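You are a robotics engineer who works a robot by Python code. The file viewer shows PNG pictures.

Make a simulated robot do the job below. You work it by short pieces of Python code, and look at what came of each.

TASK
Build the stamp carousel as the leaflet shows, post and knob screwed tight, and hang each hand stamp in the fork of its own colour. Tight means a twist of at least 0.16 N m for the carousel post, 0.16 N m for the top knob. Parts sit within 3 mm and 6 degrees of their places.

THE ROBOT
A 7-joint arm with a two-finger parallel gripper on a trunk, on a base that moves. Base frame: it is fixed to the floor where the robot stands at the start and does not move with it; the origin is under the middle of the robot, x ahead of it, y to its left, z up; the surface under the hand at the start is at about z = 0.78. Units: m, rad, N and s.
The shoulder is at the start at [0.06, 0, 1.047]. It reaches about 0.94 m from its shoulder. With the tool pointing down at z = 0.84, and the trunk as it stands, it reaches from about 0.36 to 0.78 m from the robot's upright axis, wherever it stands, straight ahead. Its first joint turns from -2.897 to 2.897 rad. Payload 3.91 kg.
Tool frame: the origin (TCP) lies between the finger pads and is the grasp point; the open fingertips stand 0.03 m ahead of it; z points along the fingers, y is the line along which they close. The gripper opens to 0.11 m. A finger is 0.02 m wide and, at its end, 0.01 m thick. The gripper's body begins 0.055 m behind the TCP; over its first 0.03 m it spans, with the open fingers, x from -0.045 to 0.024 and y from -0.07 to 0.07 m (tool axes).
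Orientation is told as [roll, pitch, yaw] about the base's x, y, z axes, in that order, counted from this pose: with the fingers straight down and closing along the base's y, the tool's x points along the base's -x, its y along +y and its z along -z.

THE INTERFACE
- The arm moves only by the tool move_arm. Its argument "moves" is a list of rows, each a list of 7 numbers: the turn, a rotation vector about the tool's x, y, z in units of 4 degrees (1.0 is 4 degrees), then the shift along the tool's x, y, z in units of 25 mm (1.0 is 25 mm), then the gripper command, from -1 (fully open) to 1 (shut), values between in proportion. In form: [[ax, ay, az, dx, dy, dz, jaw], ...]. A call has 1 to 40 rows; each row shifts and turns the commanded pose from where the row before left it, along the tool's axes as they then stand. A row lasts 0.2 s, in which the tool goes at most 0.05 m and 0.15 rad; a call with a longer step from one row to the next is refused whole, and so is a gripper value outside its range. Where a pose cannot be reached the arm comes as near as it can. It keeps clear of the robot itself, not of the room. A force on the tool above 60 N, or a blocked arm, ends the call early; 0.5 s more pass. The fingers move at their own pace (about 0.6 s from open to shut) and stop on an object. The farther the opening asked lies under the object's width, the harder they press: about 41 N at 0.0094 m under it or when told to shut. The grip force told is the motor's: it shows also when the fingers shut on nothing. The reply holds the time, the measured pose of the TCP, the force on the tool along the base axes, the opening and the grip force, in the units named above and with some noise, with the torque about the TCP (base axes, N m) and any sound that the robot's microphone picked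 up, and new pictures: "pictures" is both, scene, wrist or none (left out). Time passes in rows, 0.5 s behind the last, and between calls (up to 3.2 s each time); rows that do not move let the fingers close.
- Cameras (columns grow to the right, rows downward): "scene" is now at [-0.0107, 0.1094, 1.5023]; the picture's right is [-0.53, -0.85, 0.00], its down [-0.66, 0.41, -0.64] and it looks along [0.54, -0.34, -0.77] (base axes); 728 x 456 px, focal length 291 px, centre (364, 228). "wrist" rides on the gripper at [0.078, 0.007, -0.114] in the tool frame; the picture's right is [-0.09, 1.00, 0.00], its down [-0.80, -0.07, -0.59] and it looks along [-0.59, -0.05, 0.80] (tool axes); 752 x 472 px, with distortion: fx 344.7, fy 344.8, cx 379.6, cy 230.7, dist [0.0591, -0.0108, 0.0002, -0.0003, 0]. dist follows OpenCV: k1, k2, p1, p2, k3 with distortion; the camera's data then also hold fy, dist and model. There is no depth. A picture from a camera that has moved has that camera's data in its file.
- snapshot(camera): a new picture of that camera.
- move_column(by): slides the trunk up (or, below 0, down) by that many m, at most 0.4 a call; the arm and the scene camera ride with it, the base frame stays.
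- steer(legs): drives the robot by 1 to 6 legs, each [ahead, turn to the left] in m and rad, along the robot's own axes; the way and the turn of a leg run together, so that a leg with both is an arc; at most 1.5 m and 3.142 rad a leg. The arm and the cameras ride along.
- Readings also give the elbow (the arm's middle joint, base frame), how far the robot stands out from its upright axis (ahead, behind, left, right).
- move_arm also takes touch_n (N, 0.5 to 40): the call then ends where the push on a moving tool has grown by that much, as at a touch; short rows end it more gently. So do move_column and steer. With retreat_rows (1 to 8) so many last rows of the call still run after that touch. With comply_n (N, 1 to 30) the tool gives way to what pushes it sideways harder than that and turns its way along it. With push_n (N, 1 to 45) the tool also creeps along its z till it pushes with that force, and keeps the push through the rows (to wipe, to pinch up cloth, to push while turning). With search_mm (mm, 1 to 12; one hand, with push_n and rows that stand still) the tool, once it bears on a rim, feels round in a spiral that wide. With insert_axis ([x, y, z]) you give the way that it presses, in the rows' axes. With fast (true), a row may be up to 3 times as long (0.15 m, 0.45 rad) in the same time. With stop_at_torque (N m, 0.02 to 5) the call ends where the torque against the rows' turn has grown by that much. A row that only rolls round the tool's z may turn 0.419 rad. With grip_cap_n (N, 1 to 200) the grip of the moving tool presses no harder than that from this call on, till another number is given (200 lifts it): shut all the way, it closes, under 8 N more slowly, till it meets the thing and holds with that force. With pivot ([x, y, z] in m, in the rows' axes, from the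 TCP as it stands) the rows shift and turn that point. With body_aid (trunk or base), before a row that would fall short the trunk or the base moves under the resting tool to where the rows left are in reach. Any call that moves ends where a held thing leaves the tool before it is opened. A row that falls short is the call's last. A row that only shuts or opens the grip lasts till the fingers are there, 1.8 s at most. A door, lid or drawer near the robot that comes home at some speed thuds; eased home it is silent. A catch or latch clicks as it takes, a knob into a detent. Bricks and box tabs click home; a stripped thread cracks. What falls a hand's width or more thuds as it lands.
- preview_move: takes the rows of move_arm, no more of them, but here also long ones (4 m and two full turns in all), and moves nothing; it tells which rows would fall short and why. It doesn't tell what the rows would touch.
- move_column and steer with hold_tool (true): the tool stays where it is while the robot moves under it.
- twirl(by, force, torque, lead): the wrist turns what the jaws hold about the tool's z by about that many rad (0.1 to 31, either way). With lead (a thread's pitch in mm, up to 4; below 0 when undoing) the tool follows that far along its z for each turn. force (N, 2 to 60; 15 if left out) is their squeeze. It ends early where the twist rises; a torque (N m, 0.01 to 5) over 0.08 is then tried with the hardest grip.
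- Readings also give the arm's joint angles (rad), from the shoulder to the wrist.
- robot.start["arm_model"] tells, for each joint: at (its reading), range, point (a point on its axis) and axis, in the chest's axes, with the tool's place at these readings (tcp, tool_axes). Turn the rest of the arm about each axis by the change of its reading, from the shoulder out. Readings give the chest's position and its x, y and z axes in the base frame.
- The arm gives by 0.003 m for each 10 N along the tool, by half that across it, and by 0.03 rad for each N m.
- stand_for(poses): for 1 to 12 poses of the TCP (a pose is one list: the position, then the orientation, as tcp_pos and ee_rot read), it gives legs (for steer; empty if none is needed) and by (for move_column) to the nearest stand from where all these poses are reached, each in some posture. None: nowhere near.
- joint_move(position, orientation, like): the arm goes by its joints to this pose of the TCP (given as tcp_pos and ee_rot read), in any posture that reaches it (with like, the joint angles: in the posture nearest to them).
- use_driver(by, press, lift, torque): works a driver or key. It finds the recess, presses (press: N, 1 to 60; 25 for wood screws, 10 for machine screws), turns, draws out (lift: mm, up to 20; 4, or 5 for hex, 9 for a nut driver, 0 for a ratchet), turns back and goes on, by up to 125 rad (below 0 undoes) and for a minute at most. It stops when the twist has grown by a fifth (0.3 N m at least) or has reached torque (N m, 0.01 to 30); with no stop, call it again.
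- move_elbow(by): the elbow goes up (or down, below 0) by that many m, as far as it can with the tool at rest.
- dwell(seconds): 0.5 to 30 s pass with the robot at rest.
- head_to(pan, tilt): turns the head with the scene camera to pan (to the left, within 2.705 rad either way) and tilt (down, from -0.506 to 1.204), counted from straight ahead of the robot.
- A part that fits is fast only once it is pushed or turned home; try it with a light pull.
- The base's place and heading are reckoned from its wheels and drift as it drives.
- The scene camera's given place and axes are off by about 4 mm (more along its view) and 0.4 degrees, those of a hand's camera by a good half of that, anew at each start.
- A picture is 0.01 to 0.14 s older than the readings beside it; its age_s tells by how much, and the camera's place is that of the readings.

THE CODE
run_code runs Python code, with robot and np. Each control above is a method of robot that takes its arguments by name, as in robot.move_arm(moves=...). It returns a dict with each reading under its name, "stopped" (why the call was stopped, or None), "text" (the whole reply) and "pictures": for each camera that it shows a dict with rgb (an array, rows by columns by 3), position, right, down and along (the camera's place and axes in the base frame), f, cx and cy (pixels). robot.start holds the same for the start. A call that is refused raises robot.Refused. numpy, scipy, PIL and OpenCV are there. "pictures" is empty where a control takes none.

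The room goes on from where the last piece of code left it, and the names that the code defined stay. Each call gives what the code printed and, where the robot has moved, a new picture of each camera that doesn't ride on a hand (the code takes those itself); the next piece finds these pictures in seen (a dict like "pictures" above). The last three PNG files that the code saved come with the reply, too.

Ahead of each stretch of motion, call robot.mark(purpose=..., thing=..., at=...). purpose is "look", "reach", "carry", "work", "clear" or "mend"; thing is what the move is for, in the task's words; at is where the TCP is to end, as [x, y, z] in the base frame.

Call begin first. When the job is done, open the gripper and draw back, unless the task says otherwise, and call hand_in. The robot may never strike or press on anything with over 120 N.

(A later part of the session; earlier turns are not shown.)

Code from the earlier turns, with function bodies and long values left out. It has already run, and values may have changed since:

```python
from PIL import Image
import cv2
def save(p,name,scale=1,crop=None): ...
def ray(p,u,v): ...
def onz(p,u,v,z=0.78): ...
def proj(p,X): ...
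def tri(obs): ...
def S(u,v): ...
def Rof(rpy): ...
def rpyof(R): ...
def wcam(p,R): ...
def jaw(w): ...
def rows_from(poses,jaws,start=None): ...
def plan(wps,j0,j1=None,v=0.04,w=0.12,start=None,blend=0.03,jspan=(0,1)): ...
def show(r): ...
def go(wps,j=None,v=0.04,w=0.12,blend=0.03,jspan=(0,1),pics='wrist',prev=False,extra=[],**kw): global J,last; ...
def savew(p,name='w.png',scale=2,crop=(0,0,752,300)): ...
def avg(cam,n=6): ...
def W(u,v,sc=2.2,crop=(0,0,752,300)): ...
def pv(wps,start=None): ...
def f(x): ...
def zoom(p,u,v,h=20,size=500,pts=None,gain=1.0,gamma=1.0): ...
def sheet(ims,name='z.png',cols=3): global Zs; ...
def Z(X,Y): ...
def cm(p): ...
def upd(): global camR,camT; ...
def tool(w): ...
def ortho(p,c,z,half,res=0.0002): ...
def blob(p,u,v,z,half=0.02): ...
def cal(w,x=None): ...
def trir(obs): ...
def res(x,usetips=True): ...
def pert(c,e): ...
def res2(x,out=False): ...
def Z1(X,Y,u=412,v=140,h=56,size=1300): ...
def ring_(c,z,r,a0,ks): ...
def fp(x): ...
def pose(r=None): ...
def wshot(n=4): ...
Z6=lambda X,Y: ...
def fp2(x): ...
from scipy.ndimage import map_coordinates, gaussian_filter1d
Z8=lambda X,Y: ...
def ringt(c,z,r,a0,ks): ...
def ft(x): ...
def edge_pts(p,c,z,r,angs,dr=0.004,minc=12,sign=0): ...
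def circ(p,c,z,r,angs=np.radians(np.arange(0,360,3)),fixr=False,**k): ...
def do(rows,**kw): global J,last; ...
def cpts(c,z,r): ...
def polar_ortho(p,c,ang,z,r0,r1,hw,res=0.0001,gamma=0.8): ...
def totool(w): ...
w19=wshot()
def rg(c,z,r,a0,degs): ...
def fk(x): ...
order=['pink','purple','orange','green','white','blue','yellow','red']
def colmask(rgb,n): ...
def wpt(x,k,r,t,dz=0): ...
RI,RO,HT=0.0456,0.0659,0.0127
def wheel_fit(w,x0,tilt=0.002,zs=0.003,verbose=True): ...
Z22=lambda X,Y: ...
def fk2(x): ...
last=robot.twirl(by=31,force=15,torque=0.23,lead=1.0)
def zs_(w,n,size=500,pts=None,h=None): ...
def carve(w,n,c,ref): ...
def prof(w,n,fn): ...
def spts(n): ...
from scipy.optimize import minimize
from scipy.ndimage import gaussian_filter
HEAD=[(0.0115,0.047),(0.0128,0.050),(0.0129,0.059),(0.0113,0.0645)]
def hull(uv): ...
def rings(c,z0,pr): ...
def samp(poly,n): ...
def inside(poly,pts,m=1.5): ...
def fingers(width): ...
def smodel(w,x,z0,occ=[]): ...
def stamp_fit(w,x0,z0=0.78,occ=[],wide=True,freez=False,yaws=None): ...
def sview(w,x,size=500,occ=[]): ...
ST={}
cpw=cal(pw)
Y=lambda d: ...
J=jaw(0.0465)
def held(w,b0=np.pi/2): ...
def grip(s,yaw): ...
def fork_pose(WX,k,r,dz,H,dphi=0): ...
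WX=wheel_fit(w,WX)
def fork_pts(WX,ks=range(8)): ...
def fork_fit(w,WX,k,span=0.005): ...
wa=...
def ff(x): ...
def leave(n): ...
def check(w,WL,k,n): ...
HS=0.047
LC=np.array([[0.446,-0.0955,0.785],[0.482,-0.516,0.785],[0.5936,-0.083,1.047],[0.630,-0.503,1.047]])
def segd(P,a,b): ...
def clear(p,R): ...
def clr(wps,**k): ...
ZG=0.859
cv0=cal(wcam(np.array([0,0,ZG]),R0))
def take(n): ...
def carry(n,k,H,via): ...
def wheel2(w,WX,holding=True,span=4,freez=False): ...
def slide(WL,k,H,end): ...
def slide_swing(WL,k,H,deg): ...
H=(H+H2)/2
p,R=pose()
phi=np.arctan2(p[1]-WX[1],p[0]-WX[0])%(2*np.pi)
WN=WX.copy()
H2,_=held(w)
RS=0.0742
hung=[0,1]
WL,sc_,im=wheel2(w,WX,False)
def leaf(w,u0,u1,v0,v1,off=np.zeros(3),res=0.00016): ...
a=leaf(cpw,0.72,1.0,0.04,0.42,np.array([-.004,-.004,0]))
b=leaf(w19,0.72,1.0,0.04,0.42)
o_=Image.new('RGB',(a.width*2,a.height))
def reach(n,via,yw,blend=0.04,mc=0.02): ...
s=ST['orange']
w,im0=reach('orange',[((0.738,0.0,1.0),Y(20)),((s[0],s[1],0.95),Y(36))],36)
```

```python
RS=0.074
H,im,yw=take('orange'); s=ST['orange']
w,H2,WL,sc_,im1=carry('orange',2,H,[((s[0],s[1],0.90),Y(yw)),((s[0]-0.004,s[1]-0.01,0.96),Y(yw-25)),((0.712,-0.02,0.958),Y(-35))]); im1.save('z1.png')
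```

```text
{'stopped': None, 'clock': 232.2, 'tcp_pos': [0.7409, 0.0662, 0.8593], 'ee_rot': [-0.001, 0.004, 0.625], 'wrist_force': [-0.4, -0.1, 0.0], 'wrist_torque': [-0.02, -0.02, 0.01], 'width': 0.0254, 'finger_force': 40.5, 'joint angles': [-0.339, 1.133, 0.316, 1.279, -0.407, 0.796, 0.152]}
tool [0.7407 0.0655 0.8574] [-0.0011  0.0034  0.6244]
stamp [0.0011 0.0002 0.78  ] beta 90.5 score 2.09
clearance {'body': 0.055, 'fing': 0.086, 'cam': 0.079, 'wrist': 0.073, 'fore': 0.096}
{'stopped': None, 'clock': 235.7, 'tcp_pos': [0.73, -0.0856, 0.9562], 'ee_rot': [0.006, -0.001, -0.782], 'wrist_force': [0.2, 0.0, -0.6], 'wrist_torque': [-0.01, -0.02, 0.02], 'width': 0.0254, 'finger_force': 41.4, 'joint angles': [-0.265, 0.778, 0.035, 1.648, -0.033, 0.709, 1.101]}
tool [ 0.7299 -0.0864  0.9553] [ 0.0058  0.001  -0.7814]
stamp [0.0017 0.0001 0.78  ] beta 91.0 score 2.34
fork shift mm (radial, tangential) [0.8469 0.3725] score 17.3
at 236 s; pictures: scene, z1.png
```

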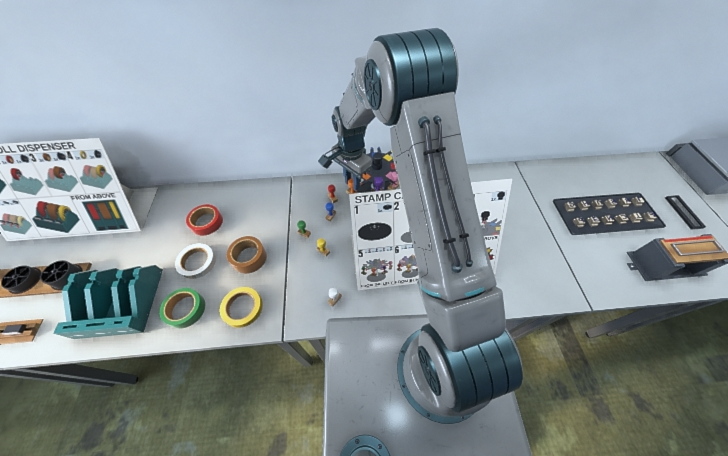

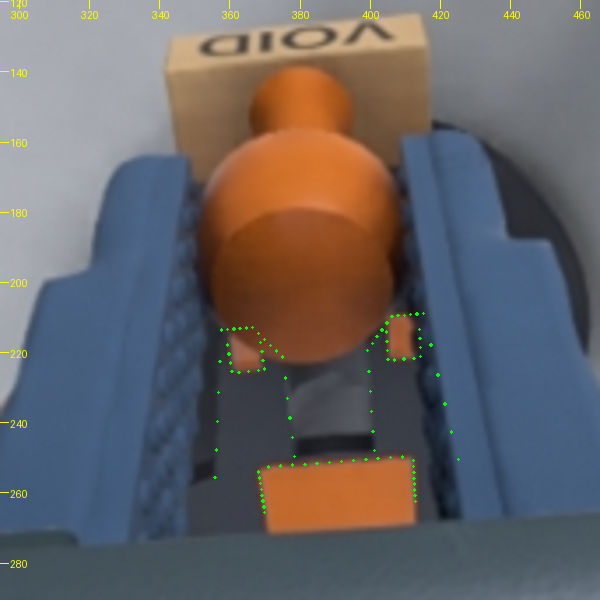

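```python
def seat(n,k,H,WN):
    global hung
    w=wshot(3); WL,sc_,im=wheel2(w,WN); im.save('z1.png'); H3,_=held(w)
    p,R=pose(); P,_=fork_pose(WL,k,RS,0,H); print('to seat mm',(P-p)*1000)
    assert sc_>7 and np.linalg.norm((P-p)[:2])<0.006 and abs(H3[2]-H[2])<0.05
    robot.mark(purpose='carry',thing=n+' stamp',at=P.tolist())
    d=max(p[2]-P[2],0.001)
    r=do(rows_from([fork_pose(WL,k,RS,b,H) for b in (d*0.5,0.0003)],[1]*2),touch_n=2.5)
    if r['stopped']: assert abs(pose()[0][2]-P[2])<0.003
    leave(n); hung=list(range(k+1)); WX[3]=WL[3]
    w=wshot(3); savew(w); WL,sc_,im=wheel2(w,WX,False); WX[3]=WL[3]; sheet([check(w,WL,k-1,order[k-1]),check(w,WL,k,n)]); return w
H=(H+H2)/2
r=slide(WL,2,H,[(0.079,.006),(0.0755,.005)]); assert not r['stopped']
w=seat('orange',2,H,WX)
```

```text
{'stopped': None, 'clock': 237.8, 'tcp_pos': [0.7607, -0.1125, 0.9547], 'ee_rot': [-0.002, -0.002, -0.795], 'wrist_force': [-0.3, 0.0, 0.1], 'wrist_torque': [-0.02, 0.0, 0.03], 'width': 0.0254, 'finger_force': 41.0, 'joint angles': [-0.209, 0.831, 0.028, 1.546, -0.031, 0.766, 1.051]}
["joints allow a turn about the tool's z of: [2.618, -4.712]"]
tool [ 0.7617 -0.1144  0.9534] [-0.0034  0.0024 -0.7937]
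wheel2 [ 0.8154 -0.1681  0.9153] pink at 225.4 shift [ 0.2501 -0.0131 -0.0715  0.305 ] score 13.1 n 72
stamp [0.0013 0.0007 0.78  ] beta 90.0 score 2.33
to seat mm [-0.0426 -0.8164 -6.1344]
{'stopped': None, 'clock': 238.6, 'tcp_pos': [0.7615, -0.1138, 0.9467], 'ee_rot': [-0.002, -0.002, -0.795], 'wrist_force': [0.3, -0.6, 0.4], 'wrist_torque': [-0.04, -0.06, 0.01], 'width': 0.0254, 'finger_force': 41.4, 'joint angles': [-0.209, 0.841, 0.028, 1.546, -0.031, 0.754, 1.051]}
["joints allow a turn about the tool's z of: [2.618, -4.712]"]
{'stopped': None, 'clock': 240.2, 'tcp_pos': [0.7512, -0.106, 1.005], 'ee_rot': [0.0, -0.003, -0.795], 'wrist_force': [0.9, -0.2, -0.1], 'wrist_torque': [0.0, 0.0, 0.03], 'width': 0.0404, 'finger_force': 0.0, 'joint angles': [-0.213, 0.731, 0.049, 1.567, -0.045, 0.845, 1.079]}
["joints allow a turn about the tool's z of: [2.618, -4.712]"]
tool [ 0.7532 -0.1057  1.0059] [ 0.0001  0.0003 -0.7948]
wheel2 [ 0.8158 -0.1668  0.9163] pink at 225.3 shift [ 0.5887  1.2761 -0.0909  1.2848] score 13.2 n 90
stamp [ 0.7427 -0.167   0.8693] beta 271.3 score 2.38
purple r 73.1 t -0.3 dyaw 1.0
stamp [ 0.7635 -0.1142  0.8693] beta 225.1 score 2.32
orange r 74.1 t -0.7 dyaw -0.2
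at 240 s; pictures: scene, z1.png, w.png, z.png
```

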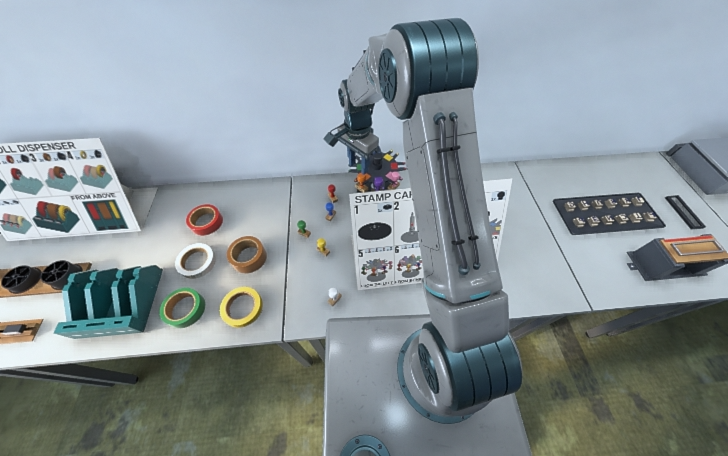

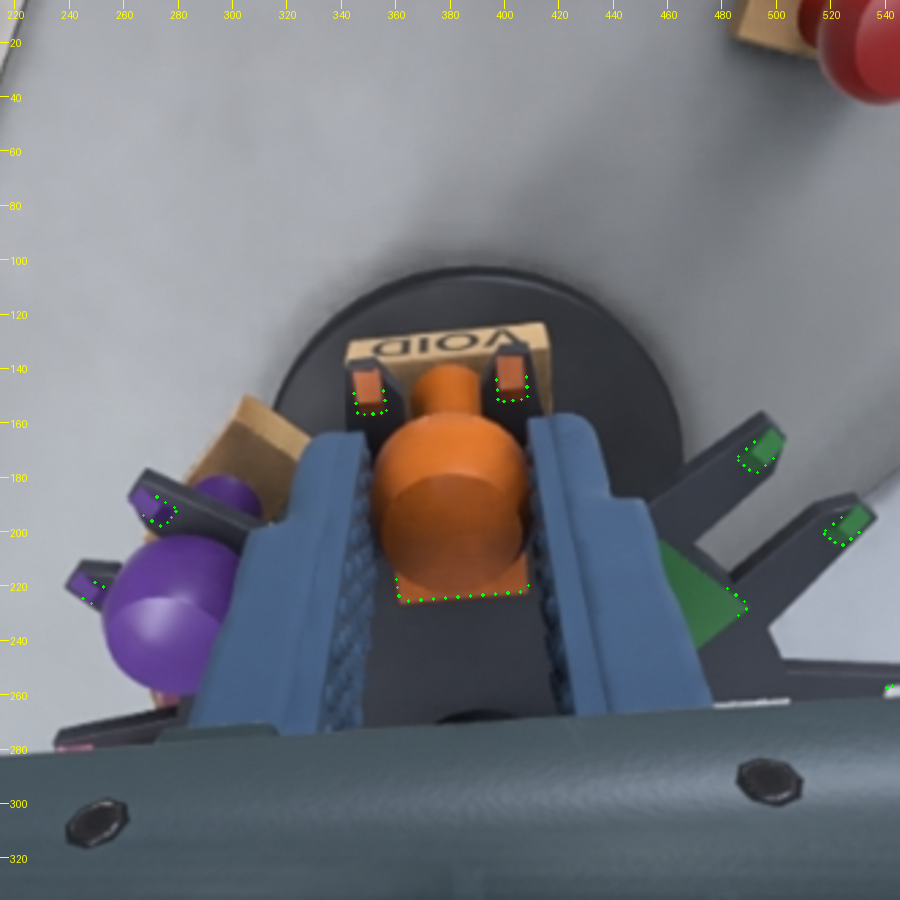

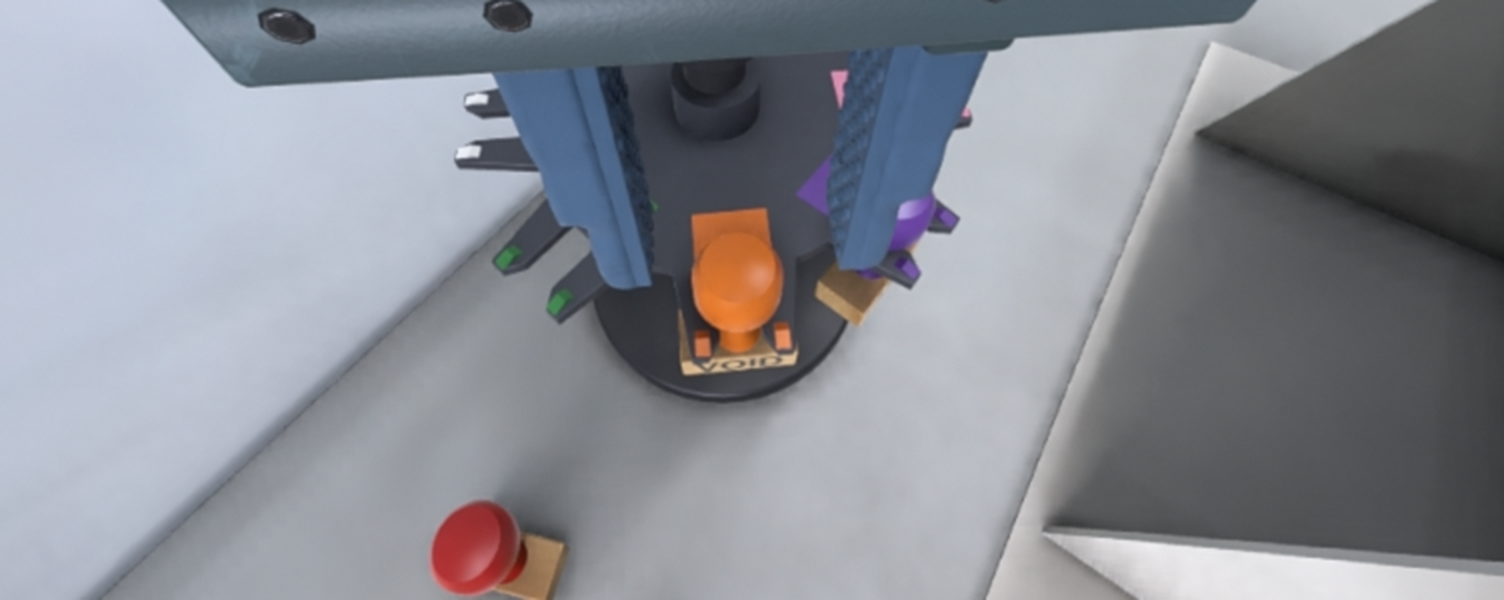

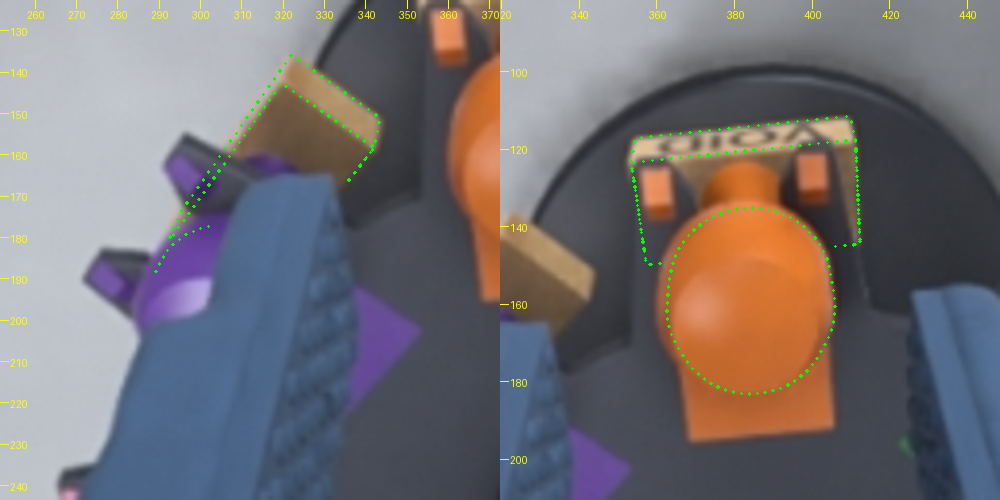

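```python
s=ST['green']
w,im0=reach('green',[((0.70,0.02,0.995),Y(-36)),((s[0],s[1],0.95),Y(-29))],-29)
H,im,yw=take('green'); s=ST['green']
w,H2,WL,sc_,im1=carry('green',3,H,[((s[0],s[1],0.90),Y(yw)),((s[0]+0.015,s[1]-0.003,0.958),Y(yw-12)),((0.78,0.025,0.957),Y(-78))]); sheet([im0,im1])
```

```text
clearance {'body': 0.07, 'fing': 0.093, 'cam': 0.11, 'wrist': 0.109, 'fore': 0.111}
{'stopped': None, 'clock': 242.2, 'tcp_pos': [0.6485, 0.0783, 0.8962], 'ee_rot': [0.001, 0.0, -0.507], 'wrist_force': [-0.1, 0.2, 0.4], 'wrist_torque': [0.0, -0.02, -0.02], 'width': 0.0404, 'finger_force': 0.0, 'joint angles': [-0.564, 0.895, 0.082, 1.63, -0.11, 0.618, 1.218]}
tool [0.6493 0.0764 0.8967] [ 0.0002  0.0022 -0.5084]
stamp [0.6492 0.0776 0.78  ] beta 59.6 score 2.29
{'stopped': None, 'clock': 243.9, 'tcp_pos': [0.6505, 0.0792, 0.8581], 'ee_rot': [0.004, -0.006, -0.526], 'wrist_force': [-0.2, -1.0, 0.6], 'wrist_torque': [-0.03, -0.02, 0.0], 'width': 0.0249, 'finger_force': 40.9, 'joint angles': [-0.581, 0.974, 0.063, 1.607, -0.108, 0.557, 1.239]}
tool [0.6501 0.0775 0.8585] [ 0.0036 -0.0065 -0.5279]
stamp [-0.     -0.0002  0.78  ] beta 91.3 score 2.13
clearance {'body': 0.1, 'fing': 0.132, 'cam': 0.183, 'wrist': 0.108, 'fore': 0.096}
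{'stopped': None, 'clock': 246.8, 'tcp_pos': [0.8151, -0.0485, 0.9534], 'ee_rot': [-0.003, 0.003, -1.585], 'wrist_force': [0.1, -0.1, -0.4], 'wrist_torque': [0.01, 0.02, -0.01], 'width': 0.0249, 'finger_force': 40.2, 'joint angles': [-0.387, 0.998, -0.152, 1.197, 0.157, 0.958, 1.805]}
tool [ 0.8174 -0.0492  0.9533] [-0.0028  0.0017 -1.5849]
stamp [-0.0002 -0.0005  0.78  ] beta 91.2 score 2.25
fork shift mm (radial, tangential) [ 1.3076 -1.3354] score 9.8
at 247 s; pictures: scene, z.png
```

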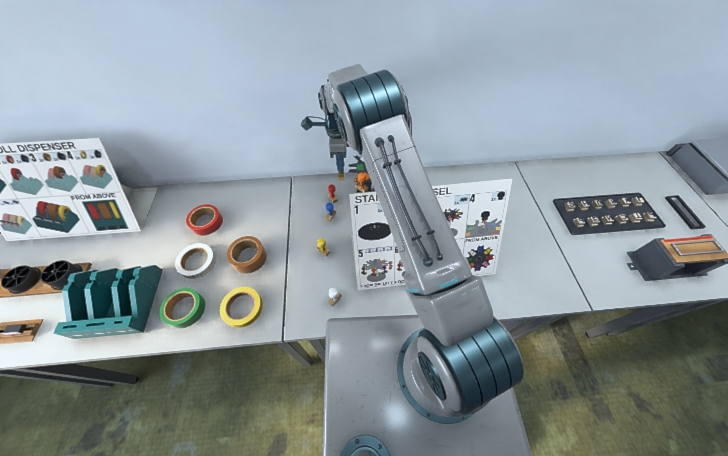

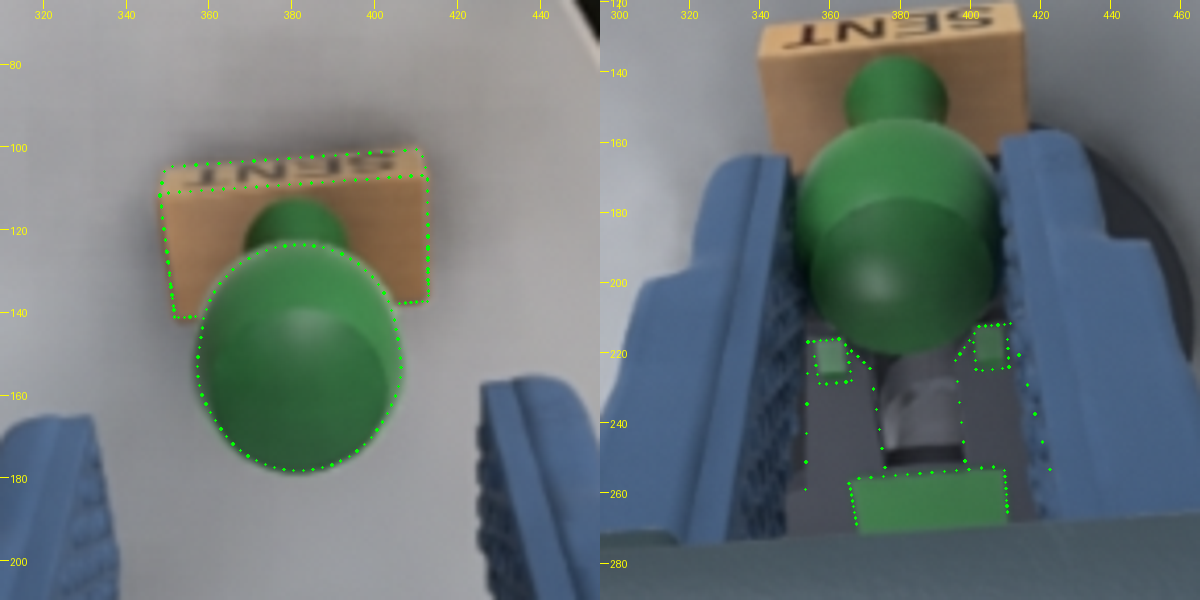

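```python
def after_swing(k):
    p,R=pose(); phi=np.arctan2(p[1]-WX[1],p[0]-WX[0])%(2*np.pi); WN=WX.copy(); WN[3]=phi+k*np.pi/4-0.003; return WN
H=(H+H2)/2
r=slide_swing(WL,3,H,91); assert not r['stopped']
w=seat('green',3,H,after_swing(3))
```

```text
clear 0.03293461747018761
{'stopped': None, 'clock': 248.8, 'tcp_pos': [0.814, -0.0892, 0.9536], 'ee_rot': [-0.005, 0.003, -1.585], 'wrist_force': [-1.2, 0.2, -0.4], 'wrist_torque': [0.01, 0.0, 0.01], 'width': 0.0249, 'finger_force': 41.3, 'joint angles': [-0.333, 0.967, -0.152, 1.265, 0.159, 0.923, 1.74]}
["joints allow a turn about the tool's z of: [1.571, -5.411]"]
{'stopped': None, 'clock': 254.3, 'tcp_pos': [0.7374, -0.169, 0.9534], 'ee_rot': [0.003, -0.001, 0.0], 'wrist_force': [-0.1, 0.3, -0.5], 'wrist_torque': [0.02, -0.02, 0.0], 'width': 0.0249, 'finger_force': 41.3, 'joint angles': [0.033, 0.778, 0.243, 1.686, -0.258, 0.709, 0.346]}
["joints allow a turn about the tool's z of: [3.665, -4.014]"]
tool [ 0.7376 -0.1681  0.9546] [ 0.0006  0.0015 -0.0005]
wheel2 [ 0.8144 -0.1682  0.9169] pink at 313.8 shift [-0.7463 -0.1158 -2.2292  1.9439] score 9.0 n 73
stamp [-0.0007  0.0003  0.78  ] beta 92.6 score 1.94
to seat mm [ 2.946   1.7331 -5.644 ]
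{'stopped': None, 'clock': 255.1, 'tcp_pos': [0.7398, -0.1666, 0.9499], 'ee_rot': [0.002, 0.0, -0.036], 'wrist_force': [0.2, -0.1, -0.3], 'wrist_torque': [-0.01, 0.01, -0.03], 'width': 0.0249, 'finger_force': 40.5, 'joint angles': [0.021, 0.792, 0.23, 1.674, -0.25, 0.705, 0.375]}
["joints allow a turn about the tool's z of: [3.491, -4.014]"]
{'stopped': None, 'clock': 256.6, 'tcp_pos': [0.7289, -0.1662, 1.0046], 'ee_rot': [-0.007, -0.001, -0.036], 'wrist_force': [-0.5, -0.8, 0.2], 'wrist_torque': [-0.03, -0.02, 0.0], 'width': 0.0404, 'finger_force': 0.1, 'joint angles': [0.03, 0.672, 0.246, 1.709, -0.225, 0.789, 0.367]}
["joints allow a turn about the tool's z of: [3.665, -4.014]"]
tool [ 0.7283 -0.167   1.0047] [-0.0066 -0.0003 -0.037 ]
wheel2 [ 0.8134 -0.1687  0.9154] pink at 312.7 shift [-1.7657 -0.5488 -1.3864  0.358 ] score 9.8 n 96
stamp [ 0.7598 -0.2185  0.8684] beta 312.8 score 2.11
orange r 73.2 t 0.2 dyaw 0.1
stamp [ 0.7394 -0.1645  0.8684] beta 267.1 score 1.89
green r 74.1 t -1.2 dyaw -0.7
at 257 s; pictures: scene, z1.png, w.png, z.png
```

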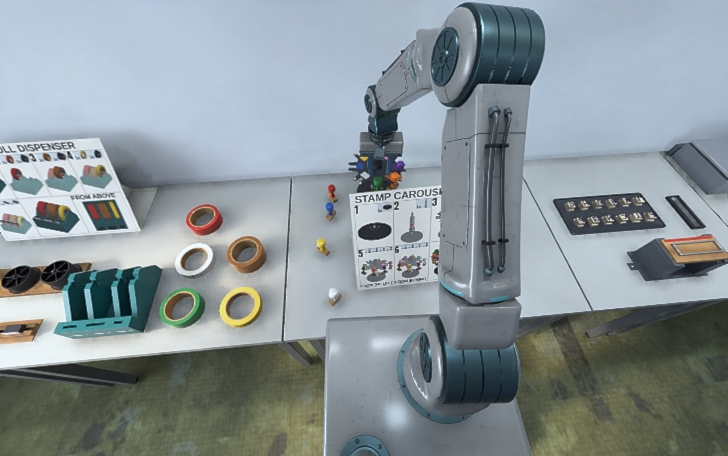

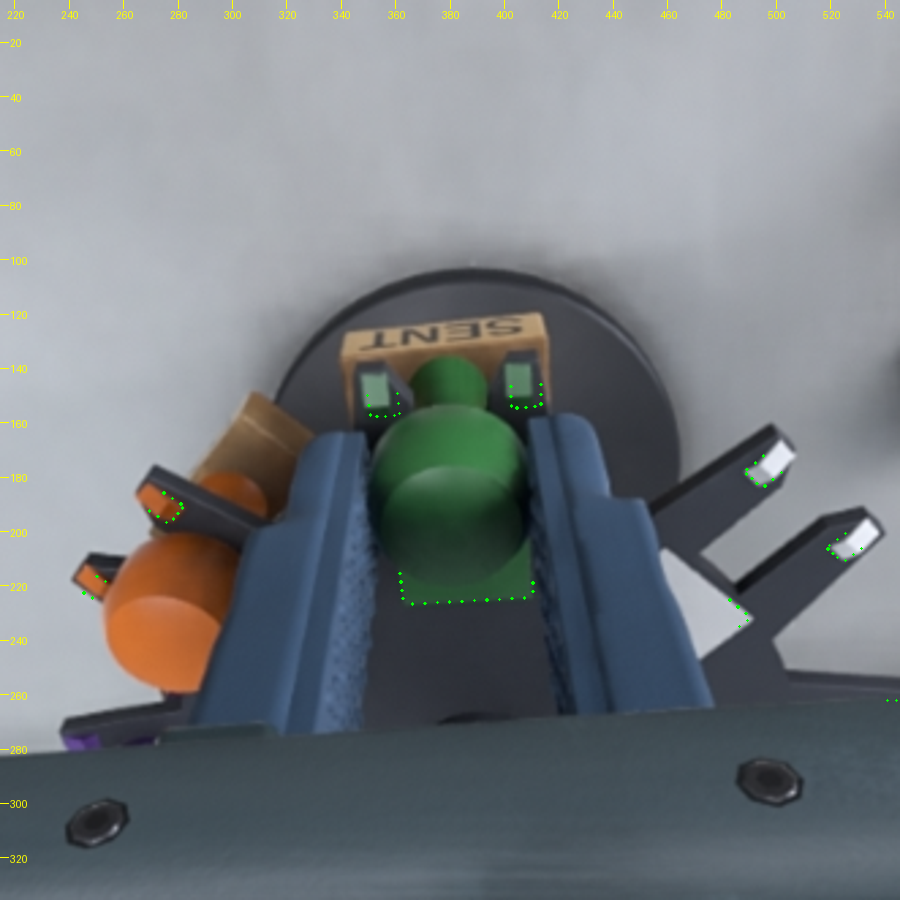

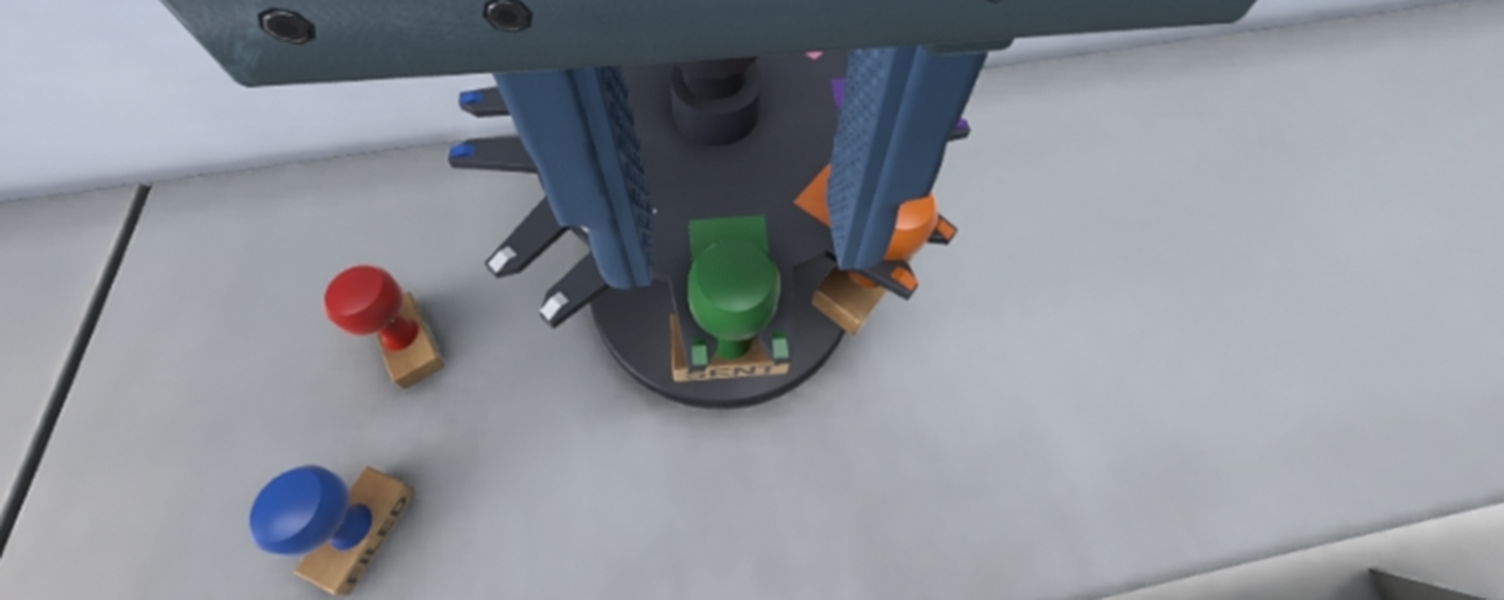

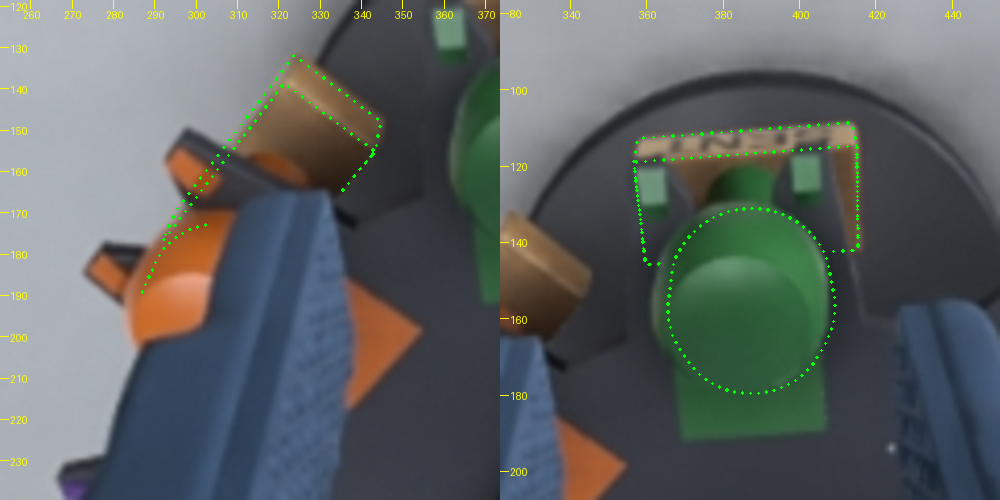

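```python
s=ST['white']
via=[((0.715,0.04,1.0),Y(0)),((0.54,0.05,0.98),Y(15)),((s[0],s[1]+0.008,0.95),Y(48))]
ps_,js=plan(via+[((s[0],s[1],ZG),Y(49))],J,blend=0.05); t=robot.preview_move(moves=rows_from(ps_,js))['text']; print(t)
if t.startswith('every'):
    w,im0=reach('white',via,49,blend=0.05); im0.save('z1.png')
```

```text
every row is in reach
clearance {'body': 0.06, 'fing': 0.033, 'cam': 0.062, 'wrist': 0.099, 'fore': 0.126}
{'stopped': None, 'clock': 260.5, 'tcp_pos': [0.4225, -0.0244, 0.8966], 'ee_rot': [0.002, -0.004, 0.853], 'wrist_force': [-0.2, -0.3, 1.2], 'wrist_torque': [-0.01, 0.0, -0.03], 'width': 0.0404, 'finger_force': 0.0, 'joint angles': [-0.684, 0.611, 0.106, 2.452, -0.654, 0.096, 0.578]}
tool [ 0.4222 -0.0248  0.8956] [ 0.0016 -0.0015  0.851 ]
stamp [ 0.4201 -0.0267  0.78  ] beta -41.0 score 1.80
at 260 s; pictures: scene, z1.png
```

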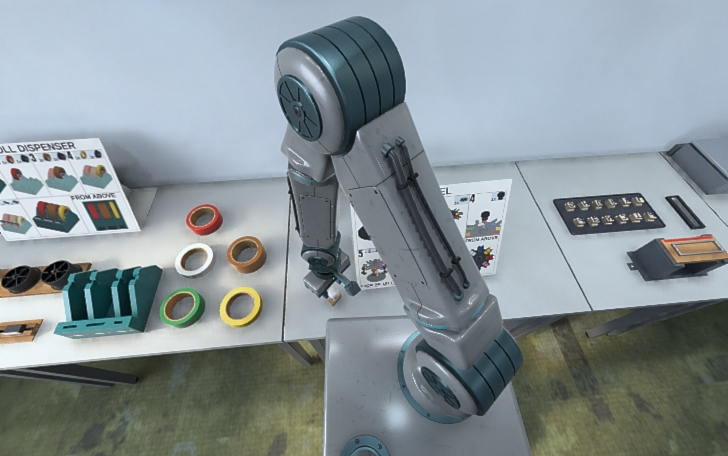

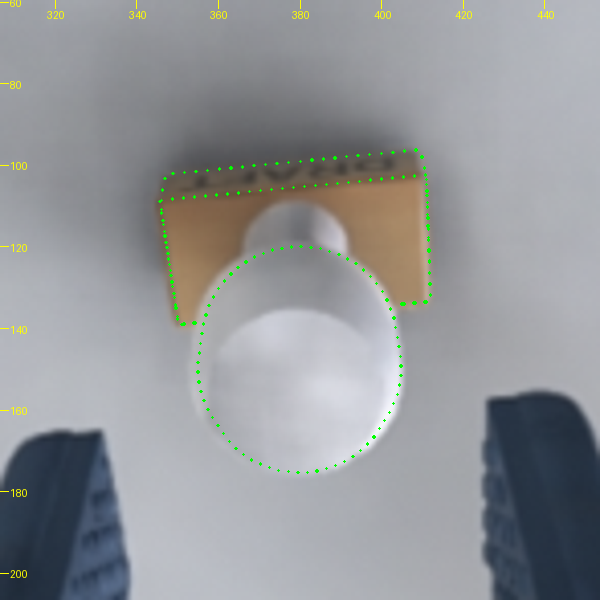

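```python
H,im,yw=take('white'); s=ST['white']
w,H2,WL,sc_,im1=carry('white',4,H,[((s[0],s[1],0.90),Y(yw)),((s[0]+0.015,s[1]+0.025,0.96),Y(yw-10)),((0.54,0.045,0.96),Y(5)),((0.685,0.03,0.958),Y(-38))]); im1.save('z1.png')
```

```text
{'stopped': None, 'clock': 262.1, 'tcp_pos': [0.4201, -0.0248, 0.8587], 'ee_rot': [0.002, -0.003, 0.86], 'wrist_force': [-0.8, -0.2, -0.5], 'wrist_torque': [0.0, -0.02, 0.02], 'width': 0.0252, 'finger_force': 40.9, 'joint angles': [-0.81, 0.73, -0.028, 2.435, -0.654, -0.031, 0.59]}
tool [ 0.4199 -0.0259  0.8588] [ 0.0008 -0.0019  0.8578]
stamp [-0.0005 -0.0007  0.78  ] beta 90.3 score 1.79
clearance {'body': 0.049, 'fing': 0.031, 'cam': 0.089, 'wrist': 0.076, 'fore': 0.108}
{'stopped': None, 'clock': 266.4, 'tcp_pos': [0.7368, -0.0813, 0.9565], 'ee_rot': [-0.003, 0.001, -0.829], 'wrist_force': [-0.5, 0.0, -1.1], 'wrist_torque': [-0.02, 0.01, 0.0], 'width': 0.0252, 'finger_force': 41.4, 'joint angles': [-0.25, 0.798, 0.065, 1.609, -0.07, 0.738, 1.178]}
tool [ 0.737  -0.0818  0.9572] [-0.0011  0.0025 -0.8268]
stamp [ 0.     -0.0007  0.78  ] beta 91.0 score 2.20
fork shift mm (radial, tangential) [-0.6423  1.158 ] score 10.6
at 266 s; pictures: scene, z1.png
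```

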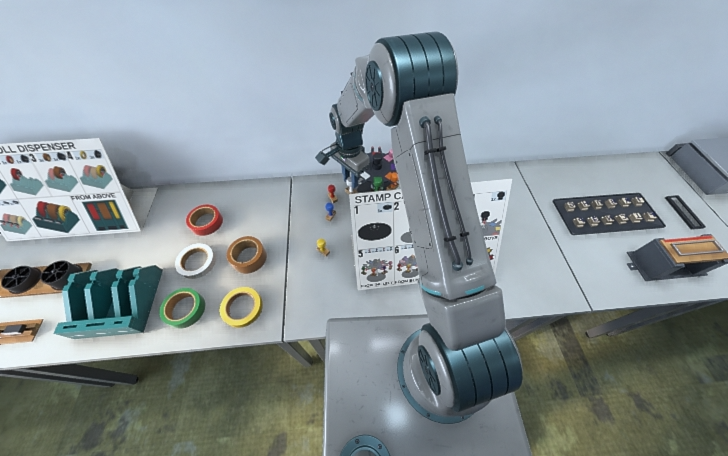

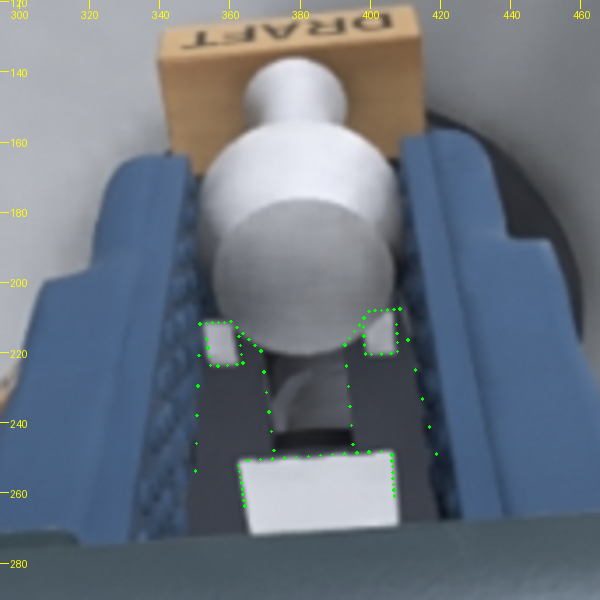

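```python
H=(H+H2)/2
r=slide(WL,4,H,[(0.080,.006),(0.0765,.006)]); assert not r['stopped']
w=seat('white',4,H,WX)
```

```text
{'stopped': None, 'clock': 268.4, 'tcp_pos': [0.7623, -0.1127, 0.9536], 'ee_rot': [0.001, -0.002, -0.84], 'wrist_force': [-0.7, 0.0, -0.6], 'wrist_torque': [0.01, 0.03, -0.01], 'width': 0.0252, 'finger_force': 40.9, 'joint angles': [-0.192, 0.836, 0.058, 1.541, -0.066, 0.763, 1.124]}
["joints allow a turn about the tool's z of: [2.618, -4.887]"]
tool [ 0.7635 -0.1132  0.9524] [ 0.0018 -0.0023 -0.8405]
wheel2 [ 0.815  -0.1679  0.9172] pink at 312.7 shift [-0.2307  0.2371 -0.0108  2.1665] score 9.0 n 74
stamp [-0.0002 -0.0004  0.78  ] beta 90.0 score 2.26
to seat mm [ 1.9358  0.031  -3.2057]
{'stopped': None, 'clock': 269.3, 'tcp_pos': [0.7642, -0.1132, 0.9483], 'ee_rot': [0.001, -0.002, -0.84], 'wrist_force': [0.5, 0.3, 0.5], 'wrist_torque': [0.0, -0.01, -0.01], 'width': 0.0252, 'finger_force': 41.4, 'joint angles': [-0.192, 0.846, 0.058, 1.532, -0.066, 0.763, 1.124]}
["joints allow a turn about the tool's z of: [2.618, -4.712]"]
{'stopped': None, 'clock': 271.0, 'tcp_pos': [0.7556, -0.105, 1.0062], 'ee_rot': [-0.001, 0.0, -0.842], 'wrist_force': [-0.3, 0.3, -0.9], 'wrist_torque': [0.0, -0.02, 0.0], 'width': 0.0405, 'finger_force': 0.0, 'joint angles': [-0.208, 0.742, 0.059, 1.543, -0.054, 0.86, 1.133]}
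["joints allow a turn about the tool's z of: [2.618, -4.887]"]
tool [ 0.7567 -0.1033  1.0057] [-0.0036  0.0025 -0.8403]
wheel2 [ 0.8142 -0.1662  0.9171] pink at 312.6 shift [-0.9497  1.9431 -0.1473  2.0683] score 9.9 n 89
stamp [ 0.7409 -0.1616  0.8701] beta 266.3 score 2.27
green r 73.5 t -1.5 dyaw -1.2
stamp [ 0.7653 -0.1109  0.8701] beta 221.0 score 2.14
white r 73.9 t -1.4 dyaw -1.6
at 271 s; pictures: scene, z1.png, w.png, z.png
```

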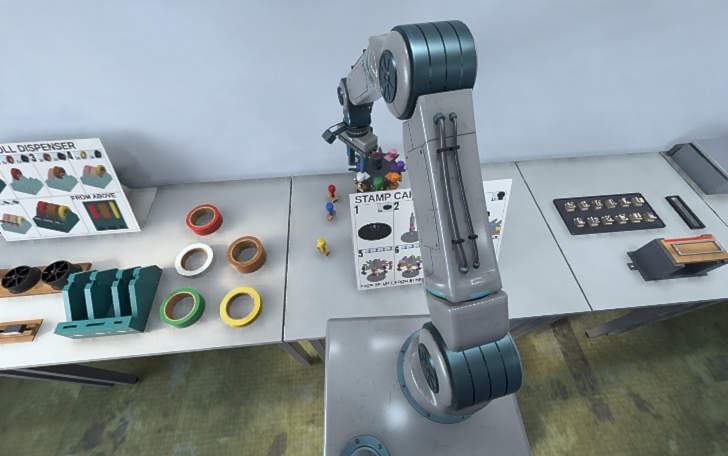

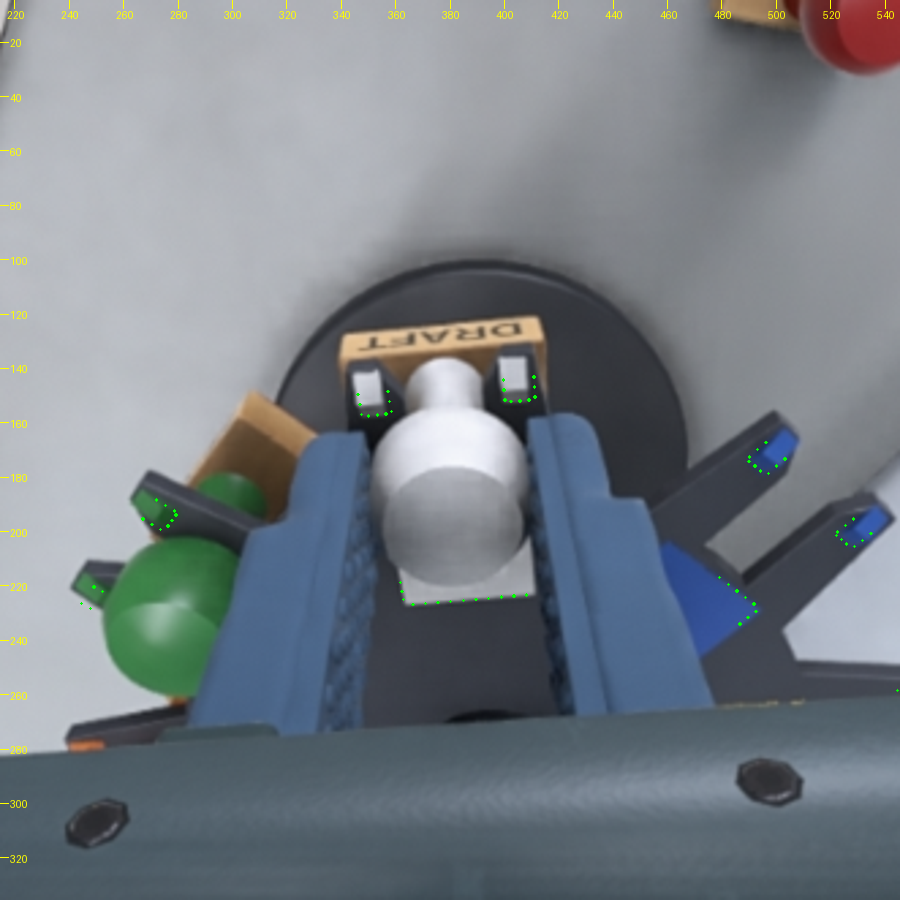

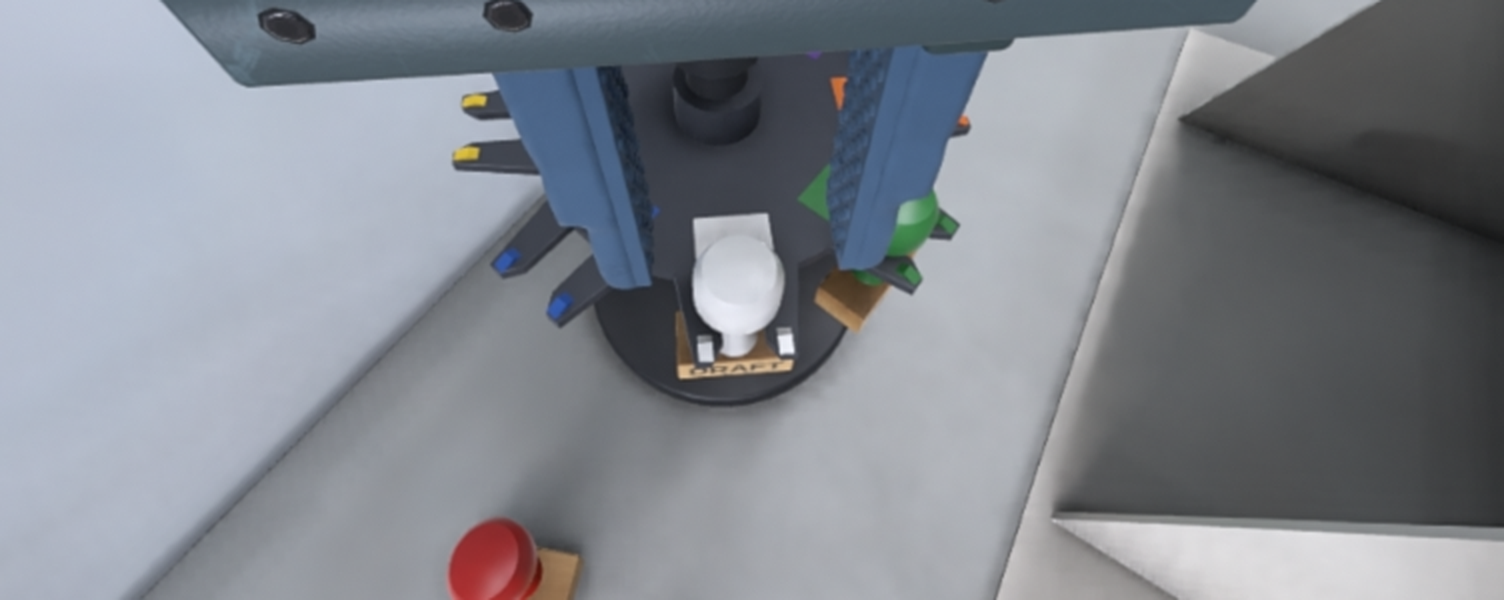

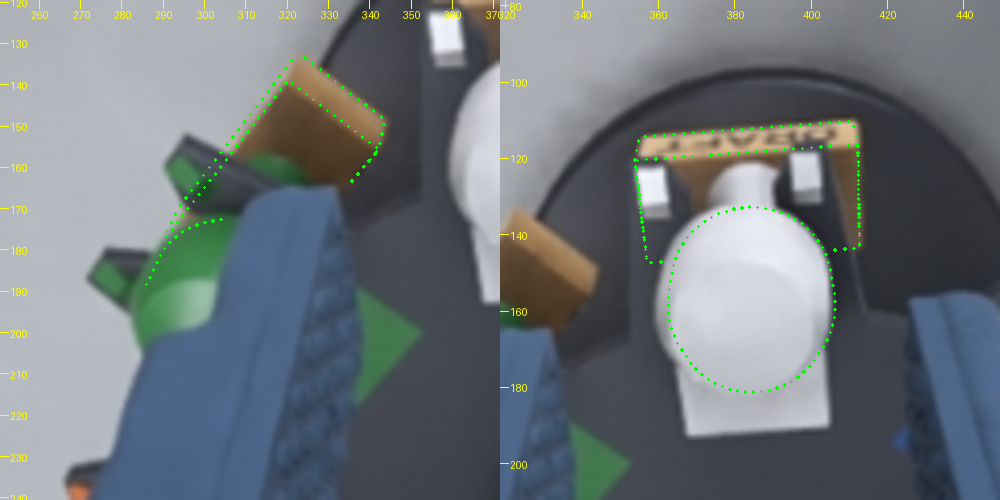

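```python
s=ST['blue']; WX[2]=0.9175
w,im0=reach('blue',[((0.728,-0.03,1.0),Y(-90)),((s[0],s[1],0.94),Y(-119))],-119)
H,im,yw=take('blue'); s=ST['blue']
w,H2,WL,sc_,im1=carry('blue',5,H,[((s[0],s[1],0.92),Y(yw)),((s[0]+0.005,s[1]+0.002,0.96),Y(yw+3)),((0.80,0.0,0.959),Y(-96))]); sheet([im0,im1])
```

```text
clearance {'body': 0.065, 'fing': 0.098, 'cam': 0.119, 'wrist': 0.084, 'fore': 0.083}
{'stopped': None, 'clock': 274.1, 'tcp_pos': [0.7171, -0.0082, 0.8956], 'ee_rot': [0.006, -0.003, -2.072], 'wrist_force': [0.0, 0.1, 0.7], 'wrist_torque': [0.01, -0.02, -0.01], 'width': 0.0405, 'finger_force': 0.0, 'joint angles': [-0.562, 0.935, -0.194, 1.56, 0.244, 0.67, 2.33]}
tool [ 0.7179 -0.0076  0.8973] [ 0.0048 -0.002  -2.0732]
stamp [ 0.7167 -0.0072  0.78  ] beta -29.0 score 2.43
{'stopped': None, 'clock': 275.7, 'tcp_pos': [0.7165, -0.0082, 0.8595], 'ee_rot': [0.0, 0.003, -2.082], 'wrist_force': [-0.5, -1.0, 0.3], 'wrist_torque': [-0.05, 0.01, -0.01], 'width': 0.0254, 'finger_force': 41.0, 'joint angles': [-0.55, 1.005, -0.178, 1.546, 0.269, 0.611, 2.318]}
tool [ 0.7189 -0.0087  0.8584] [ 0.0015  0.0053 -2.0798]
stamp [-0.0003 -0.0001  0.78  ] beta 90.8 score 2.28
clearance {'body': 0.081, 'fing': 0.127, 'cam': 0.198, 'wrist': 0.083, 'fore': 0.063}
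{'stopped': None, 'clock': 277.9, 'tcp_pos': [0.8188, -0.051, 0.9579], 'ee_rot': [0.002, 0.001, -1.628], 'wrist_force': [-1.1, -0.4, -0.5], 'wrist_torque': [0.02, -0.01, 0.04], 'width': 0.0254, 'finger_force': 41.4, 'joint angles': [-0.374, 0.998, -0.133, 1.187, 0.136, 0.963, 1.857]}
tool [ 0.8182 -0.0512  0.958 ] [-0.0002  0.0014 -1.6285]
stamp [-0.0003 -0.0004  0.78  ] beta 90.3 score 2.40
fork shift mm (radial, tangential) [-0.378   1.3404] score 11.2
at 278 s; pictures: scene, z.png
```

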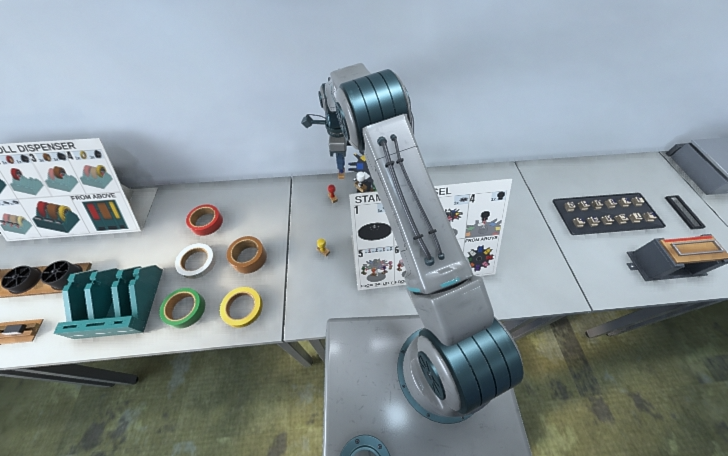

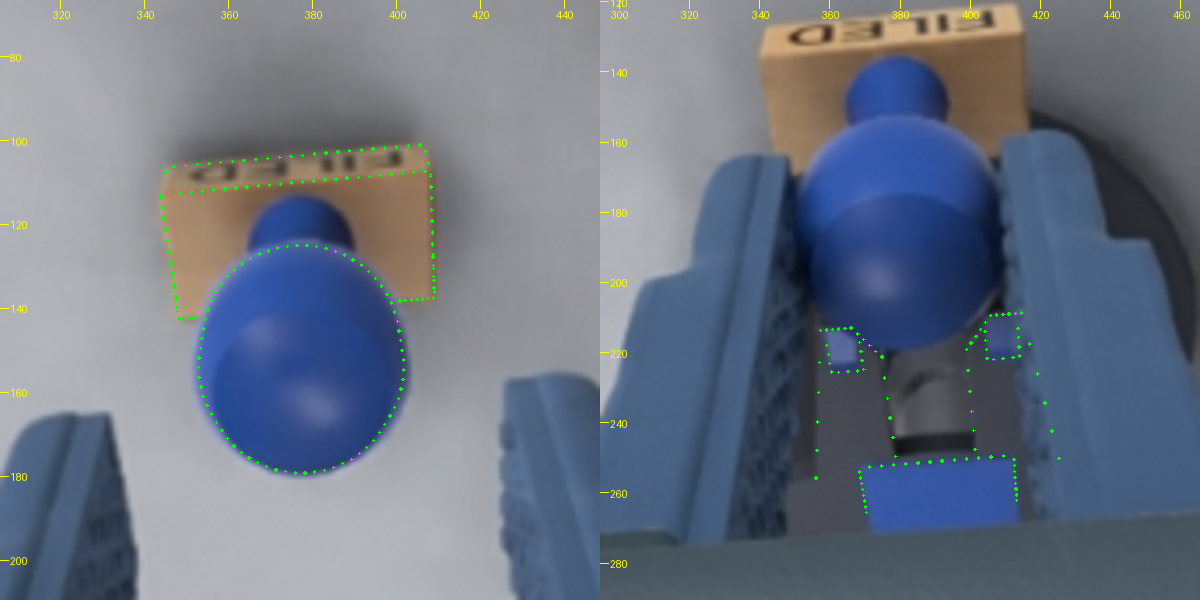

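```python
H=(H+H2)/2
r=slide_swing(WL,5,H,95); assert not r['stopped']
WX[2]=0.9165
w=seat('blue',5,H,after_swing(5))
```

```text
clear 0.0313239520140766
{'stopped': None, 'clock': 280.2, 'tcp_pos': [0.8172, -0.0896, 0.9566], 'ee_rot': [0.001, 0.0, -1.619], 'wrist_force': [0.2, 0.4, -0.2], 'wrist_torque': [0.01, 0.02, 0.0], 'width': 0.0254, 'finger_force': 41.1, 'joint angles': [-0.318, 0.97, -0.133, 1.251, 0.136, 0.927, 1.785]}
["joints allow a turn about the tool's z of: [1.571, -5.411]"]
{'stopped': None, 'clock': 285.9, 'tcp_pos': [0.7364, -0.1696, 0.9553], 'ee_rot': [-0.001, 0.006, 0.036], 'wrist_force': [0.2, 0.0, -1.0], 'wrist_torque': [-0.01, 0.03, 0.01], 'width': 0.0254, 'finger_force': 41.1, 'joint angles': [0.052, 0.782, 0.269, 1.682, -0.29, 0.723, 0.33]}
["joints allow a turn about the tool's z of: [3.665, -3.84]"]
tool [ 0.7379 -0.1699  0.9554] [-0.0028  0.0071  0.0361]
wheel2 [ 0.8147 -0.1682  0.9167] pink at 405.7 shift [-0.5093 -0.111  -0.2701  0.223 ] score 16.1 n 64
stamp [-0.0004 -0.0002  0.78  ] beta 89.8 score 1.95
to seat mm [ 3.0991  1.0784 -6.6456]
{'stopped': None, 'clock': 286.7, 'tcp_pos': [0.7421, -0.1694, 0.9505], 'ee_rot': [0.004, -0.003, 0.007], 'wrist_force': [-0.2, 0.1, -0.4], 'wrist_torque': [-0.03, 0.02, 0.01], 'width': 0.0254, 'finger_force': 40.9, 'joint angles': [0.049, 0.796, 0.262, 1.676, -0.283, 0.705, 0.353]}
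["joints allow a turn about the tool's z of: [3.665, -4.014]"]
{'stopped': None, 'clock': 288.1, 'tcp_pos': [0.7294, -0.1679, 1.0033], 'ee_rot': [-0.003, -0.007, 0.008], 'wrist_force': [-0.8, 0.0, 0.6], 'wrist_torque': [0.01, 0.01, -0.01], 'width': 0.0405, 'finger_force': 0.0, 'joint angles': [0.059, 0.677, 0.279, 1.714, -0.255, 0.782, 0.344]}
["joints allow a turn about the tool's z of: [3.665, -4.014]"]
tool [ 0.7292 -0.1683  1.0036] [-0.0043 -0.0036  0.0054]
wheel2 [ 0.8145 -0.168   0.9162] pink at 405.8 shift [-0.6707  0.1545  0.1577 -0.2861] score 12.8 n 89
stamp [ 0.7625 -0.2211  0.8692] beta 313.2 score 1.94
white r 74.4 t -0.3 dyaw -2.6
stamp [ 0.7408 -0.168   0.8692] beta 270.7 score 2.02
blue r 73.7 t -1.0 dyaw -0.1
at 288 s; pictures: scene, z1.png, w.png, z.png
```

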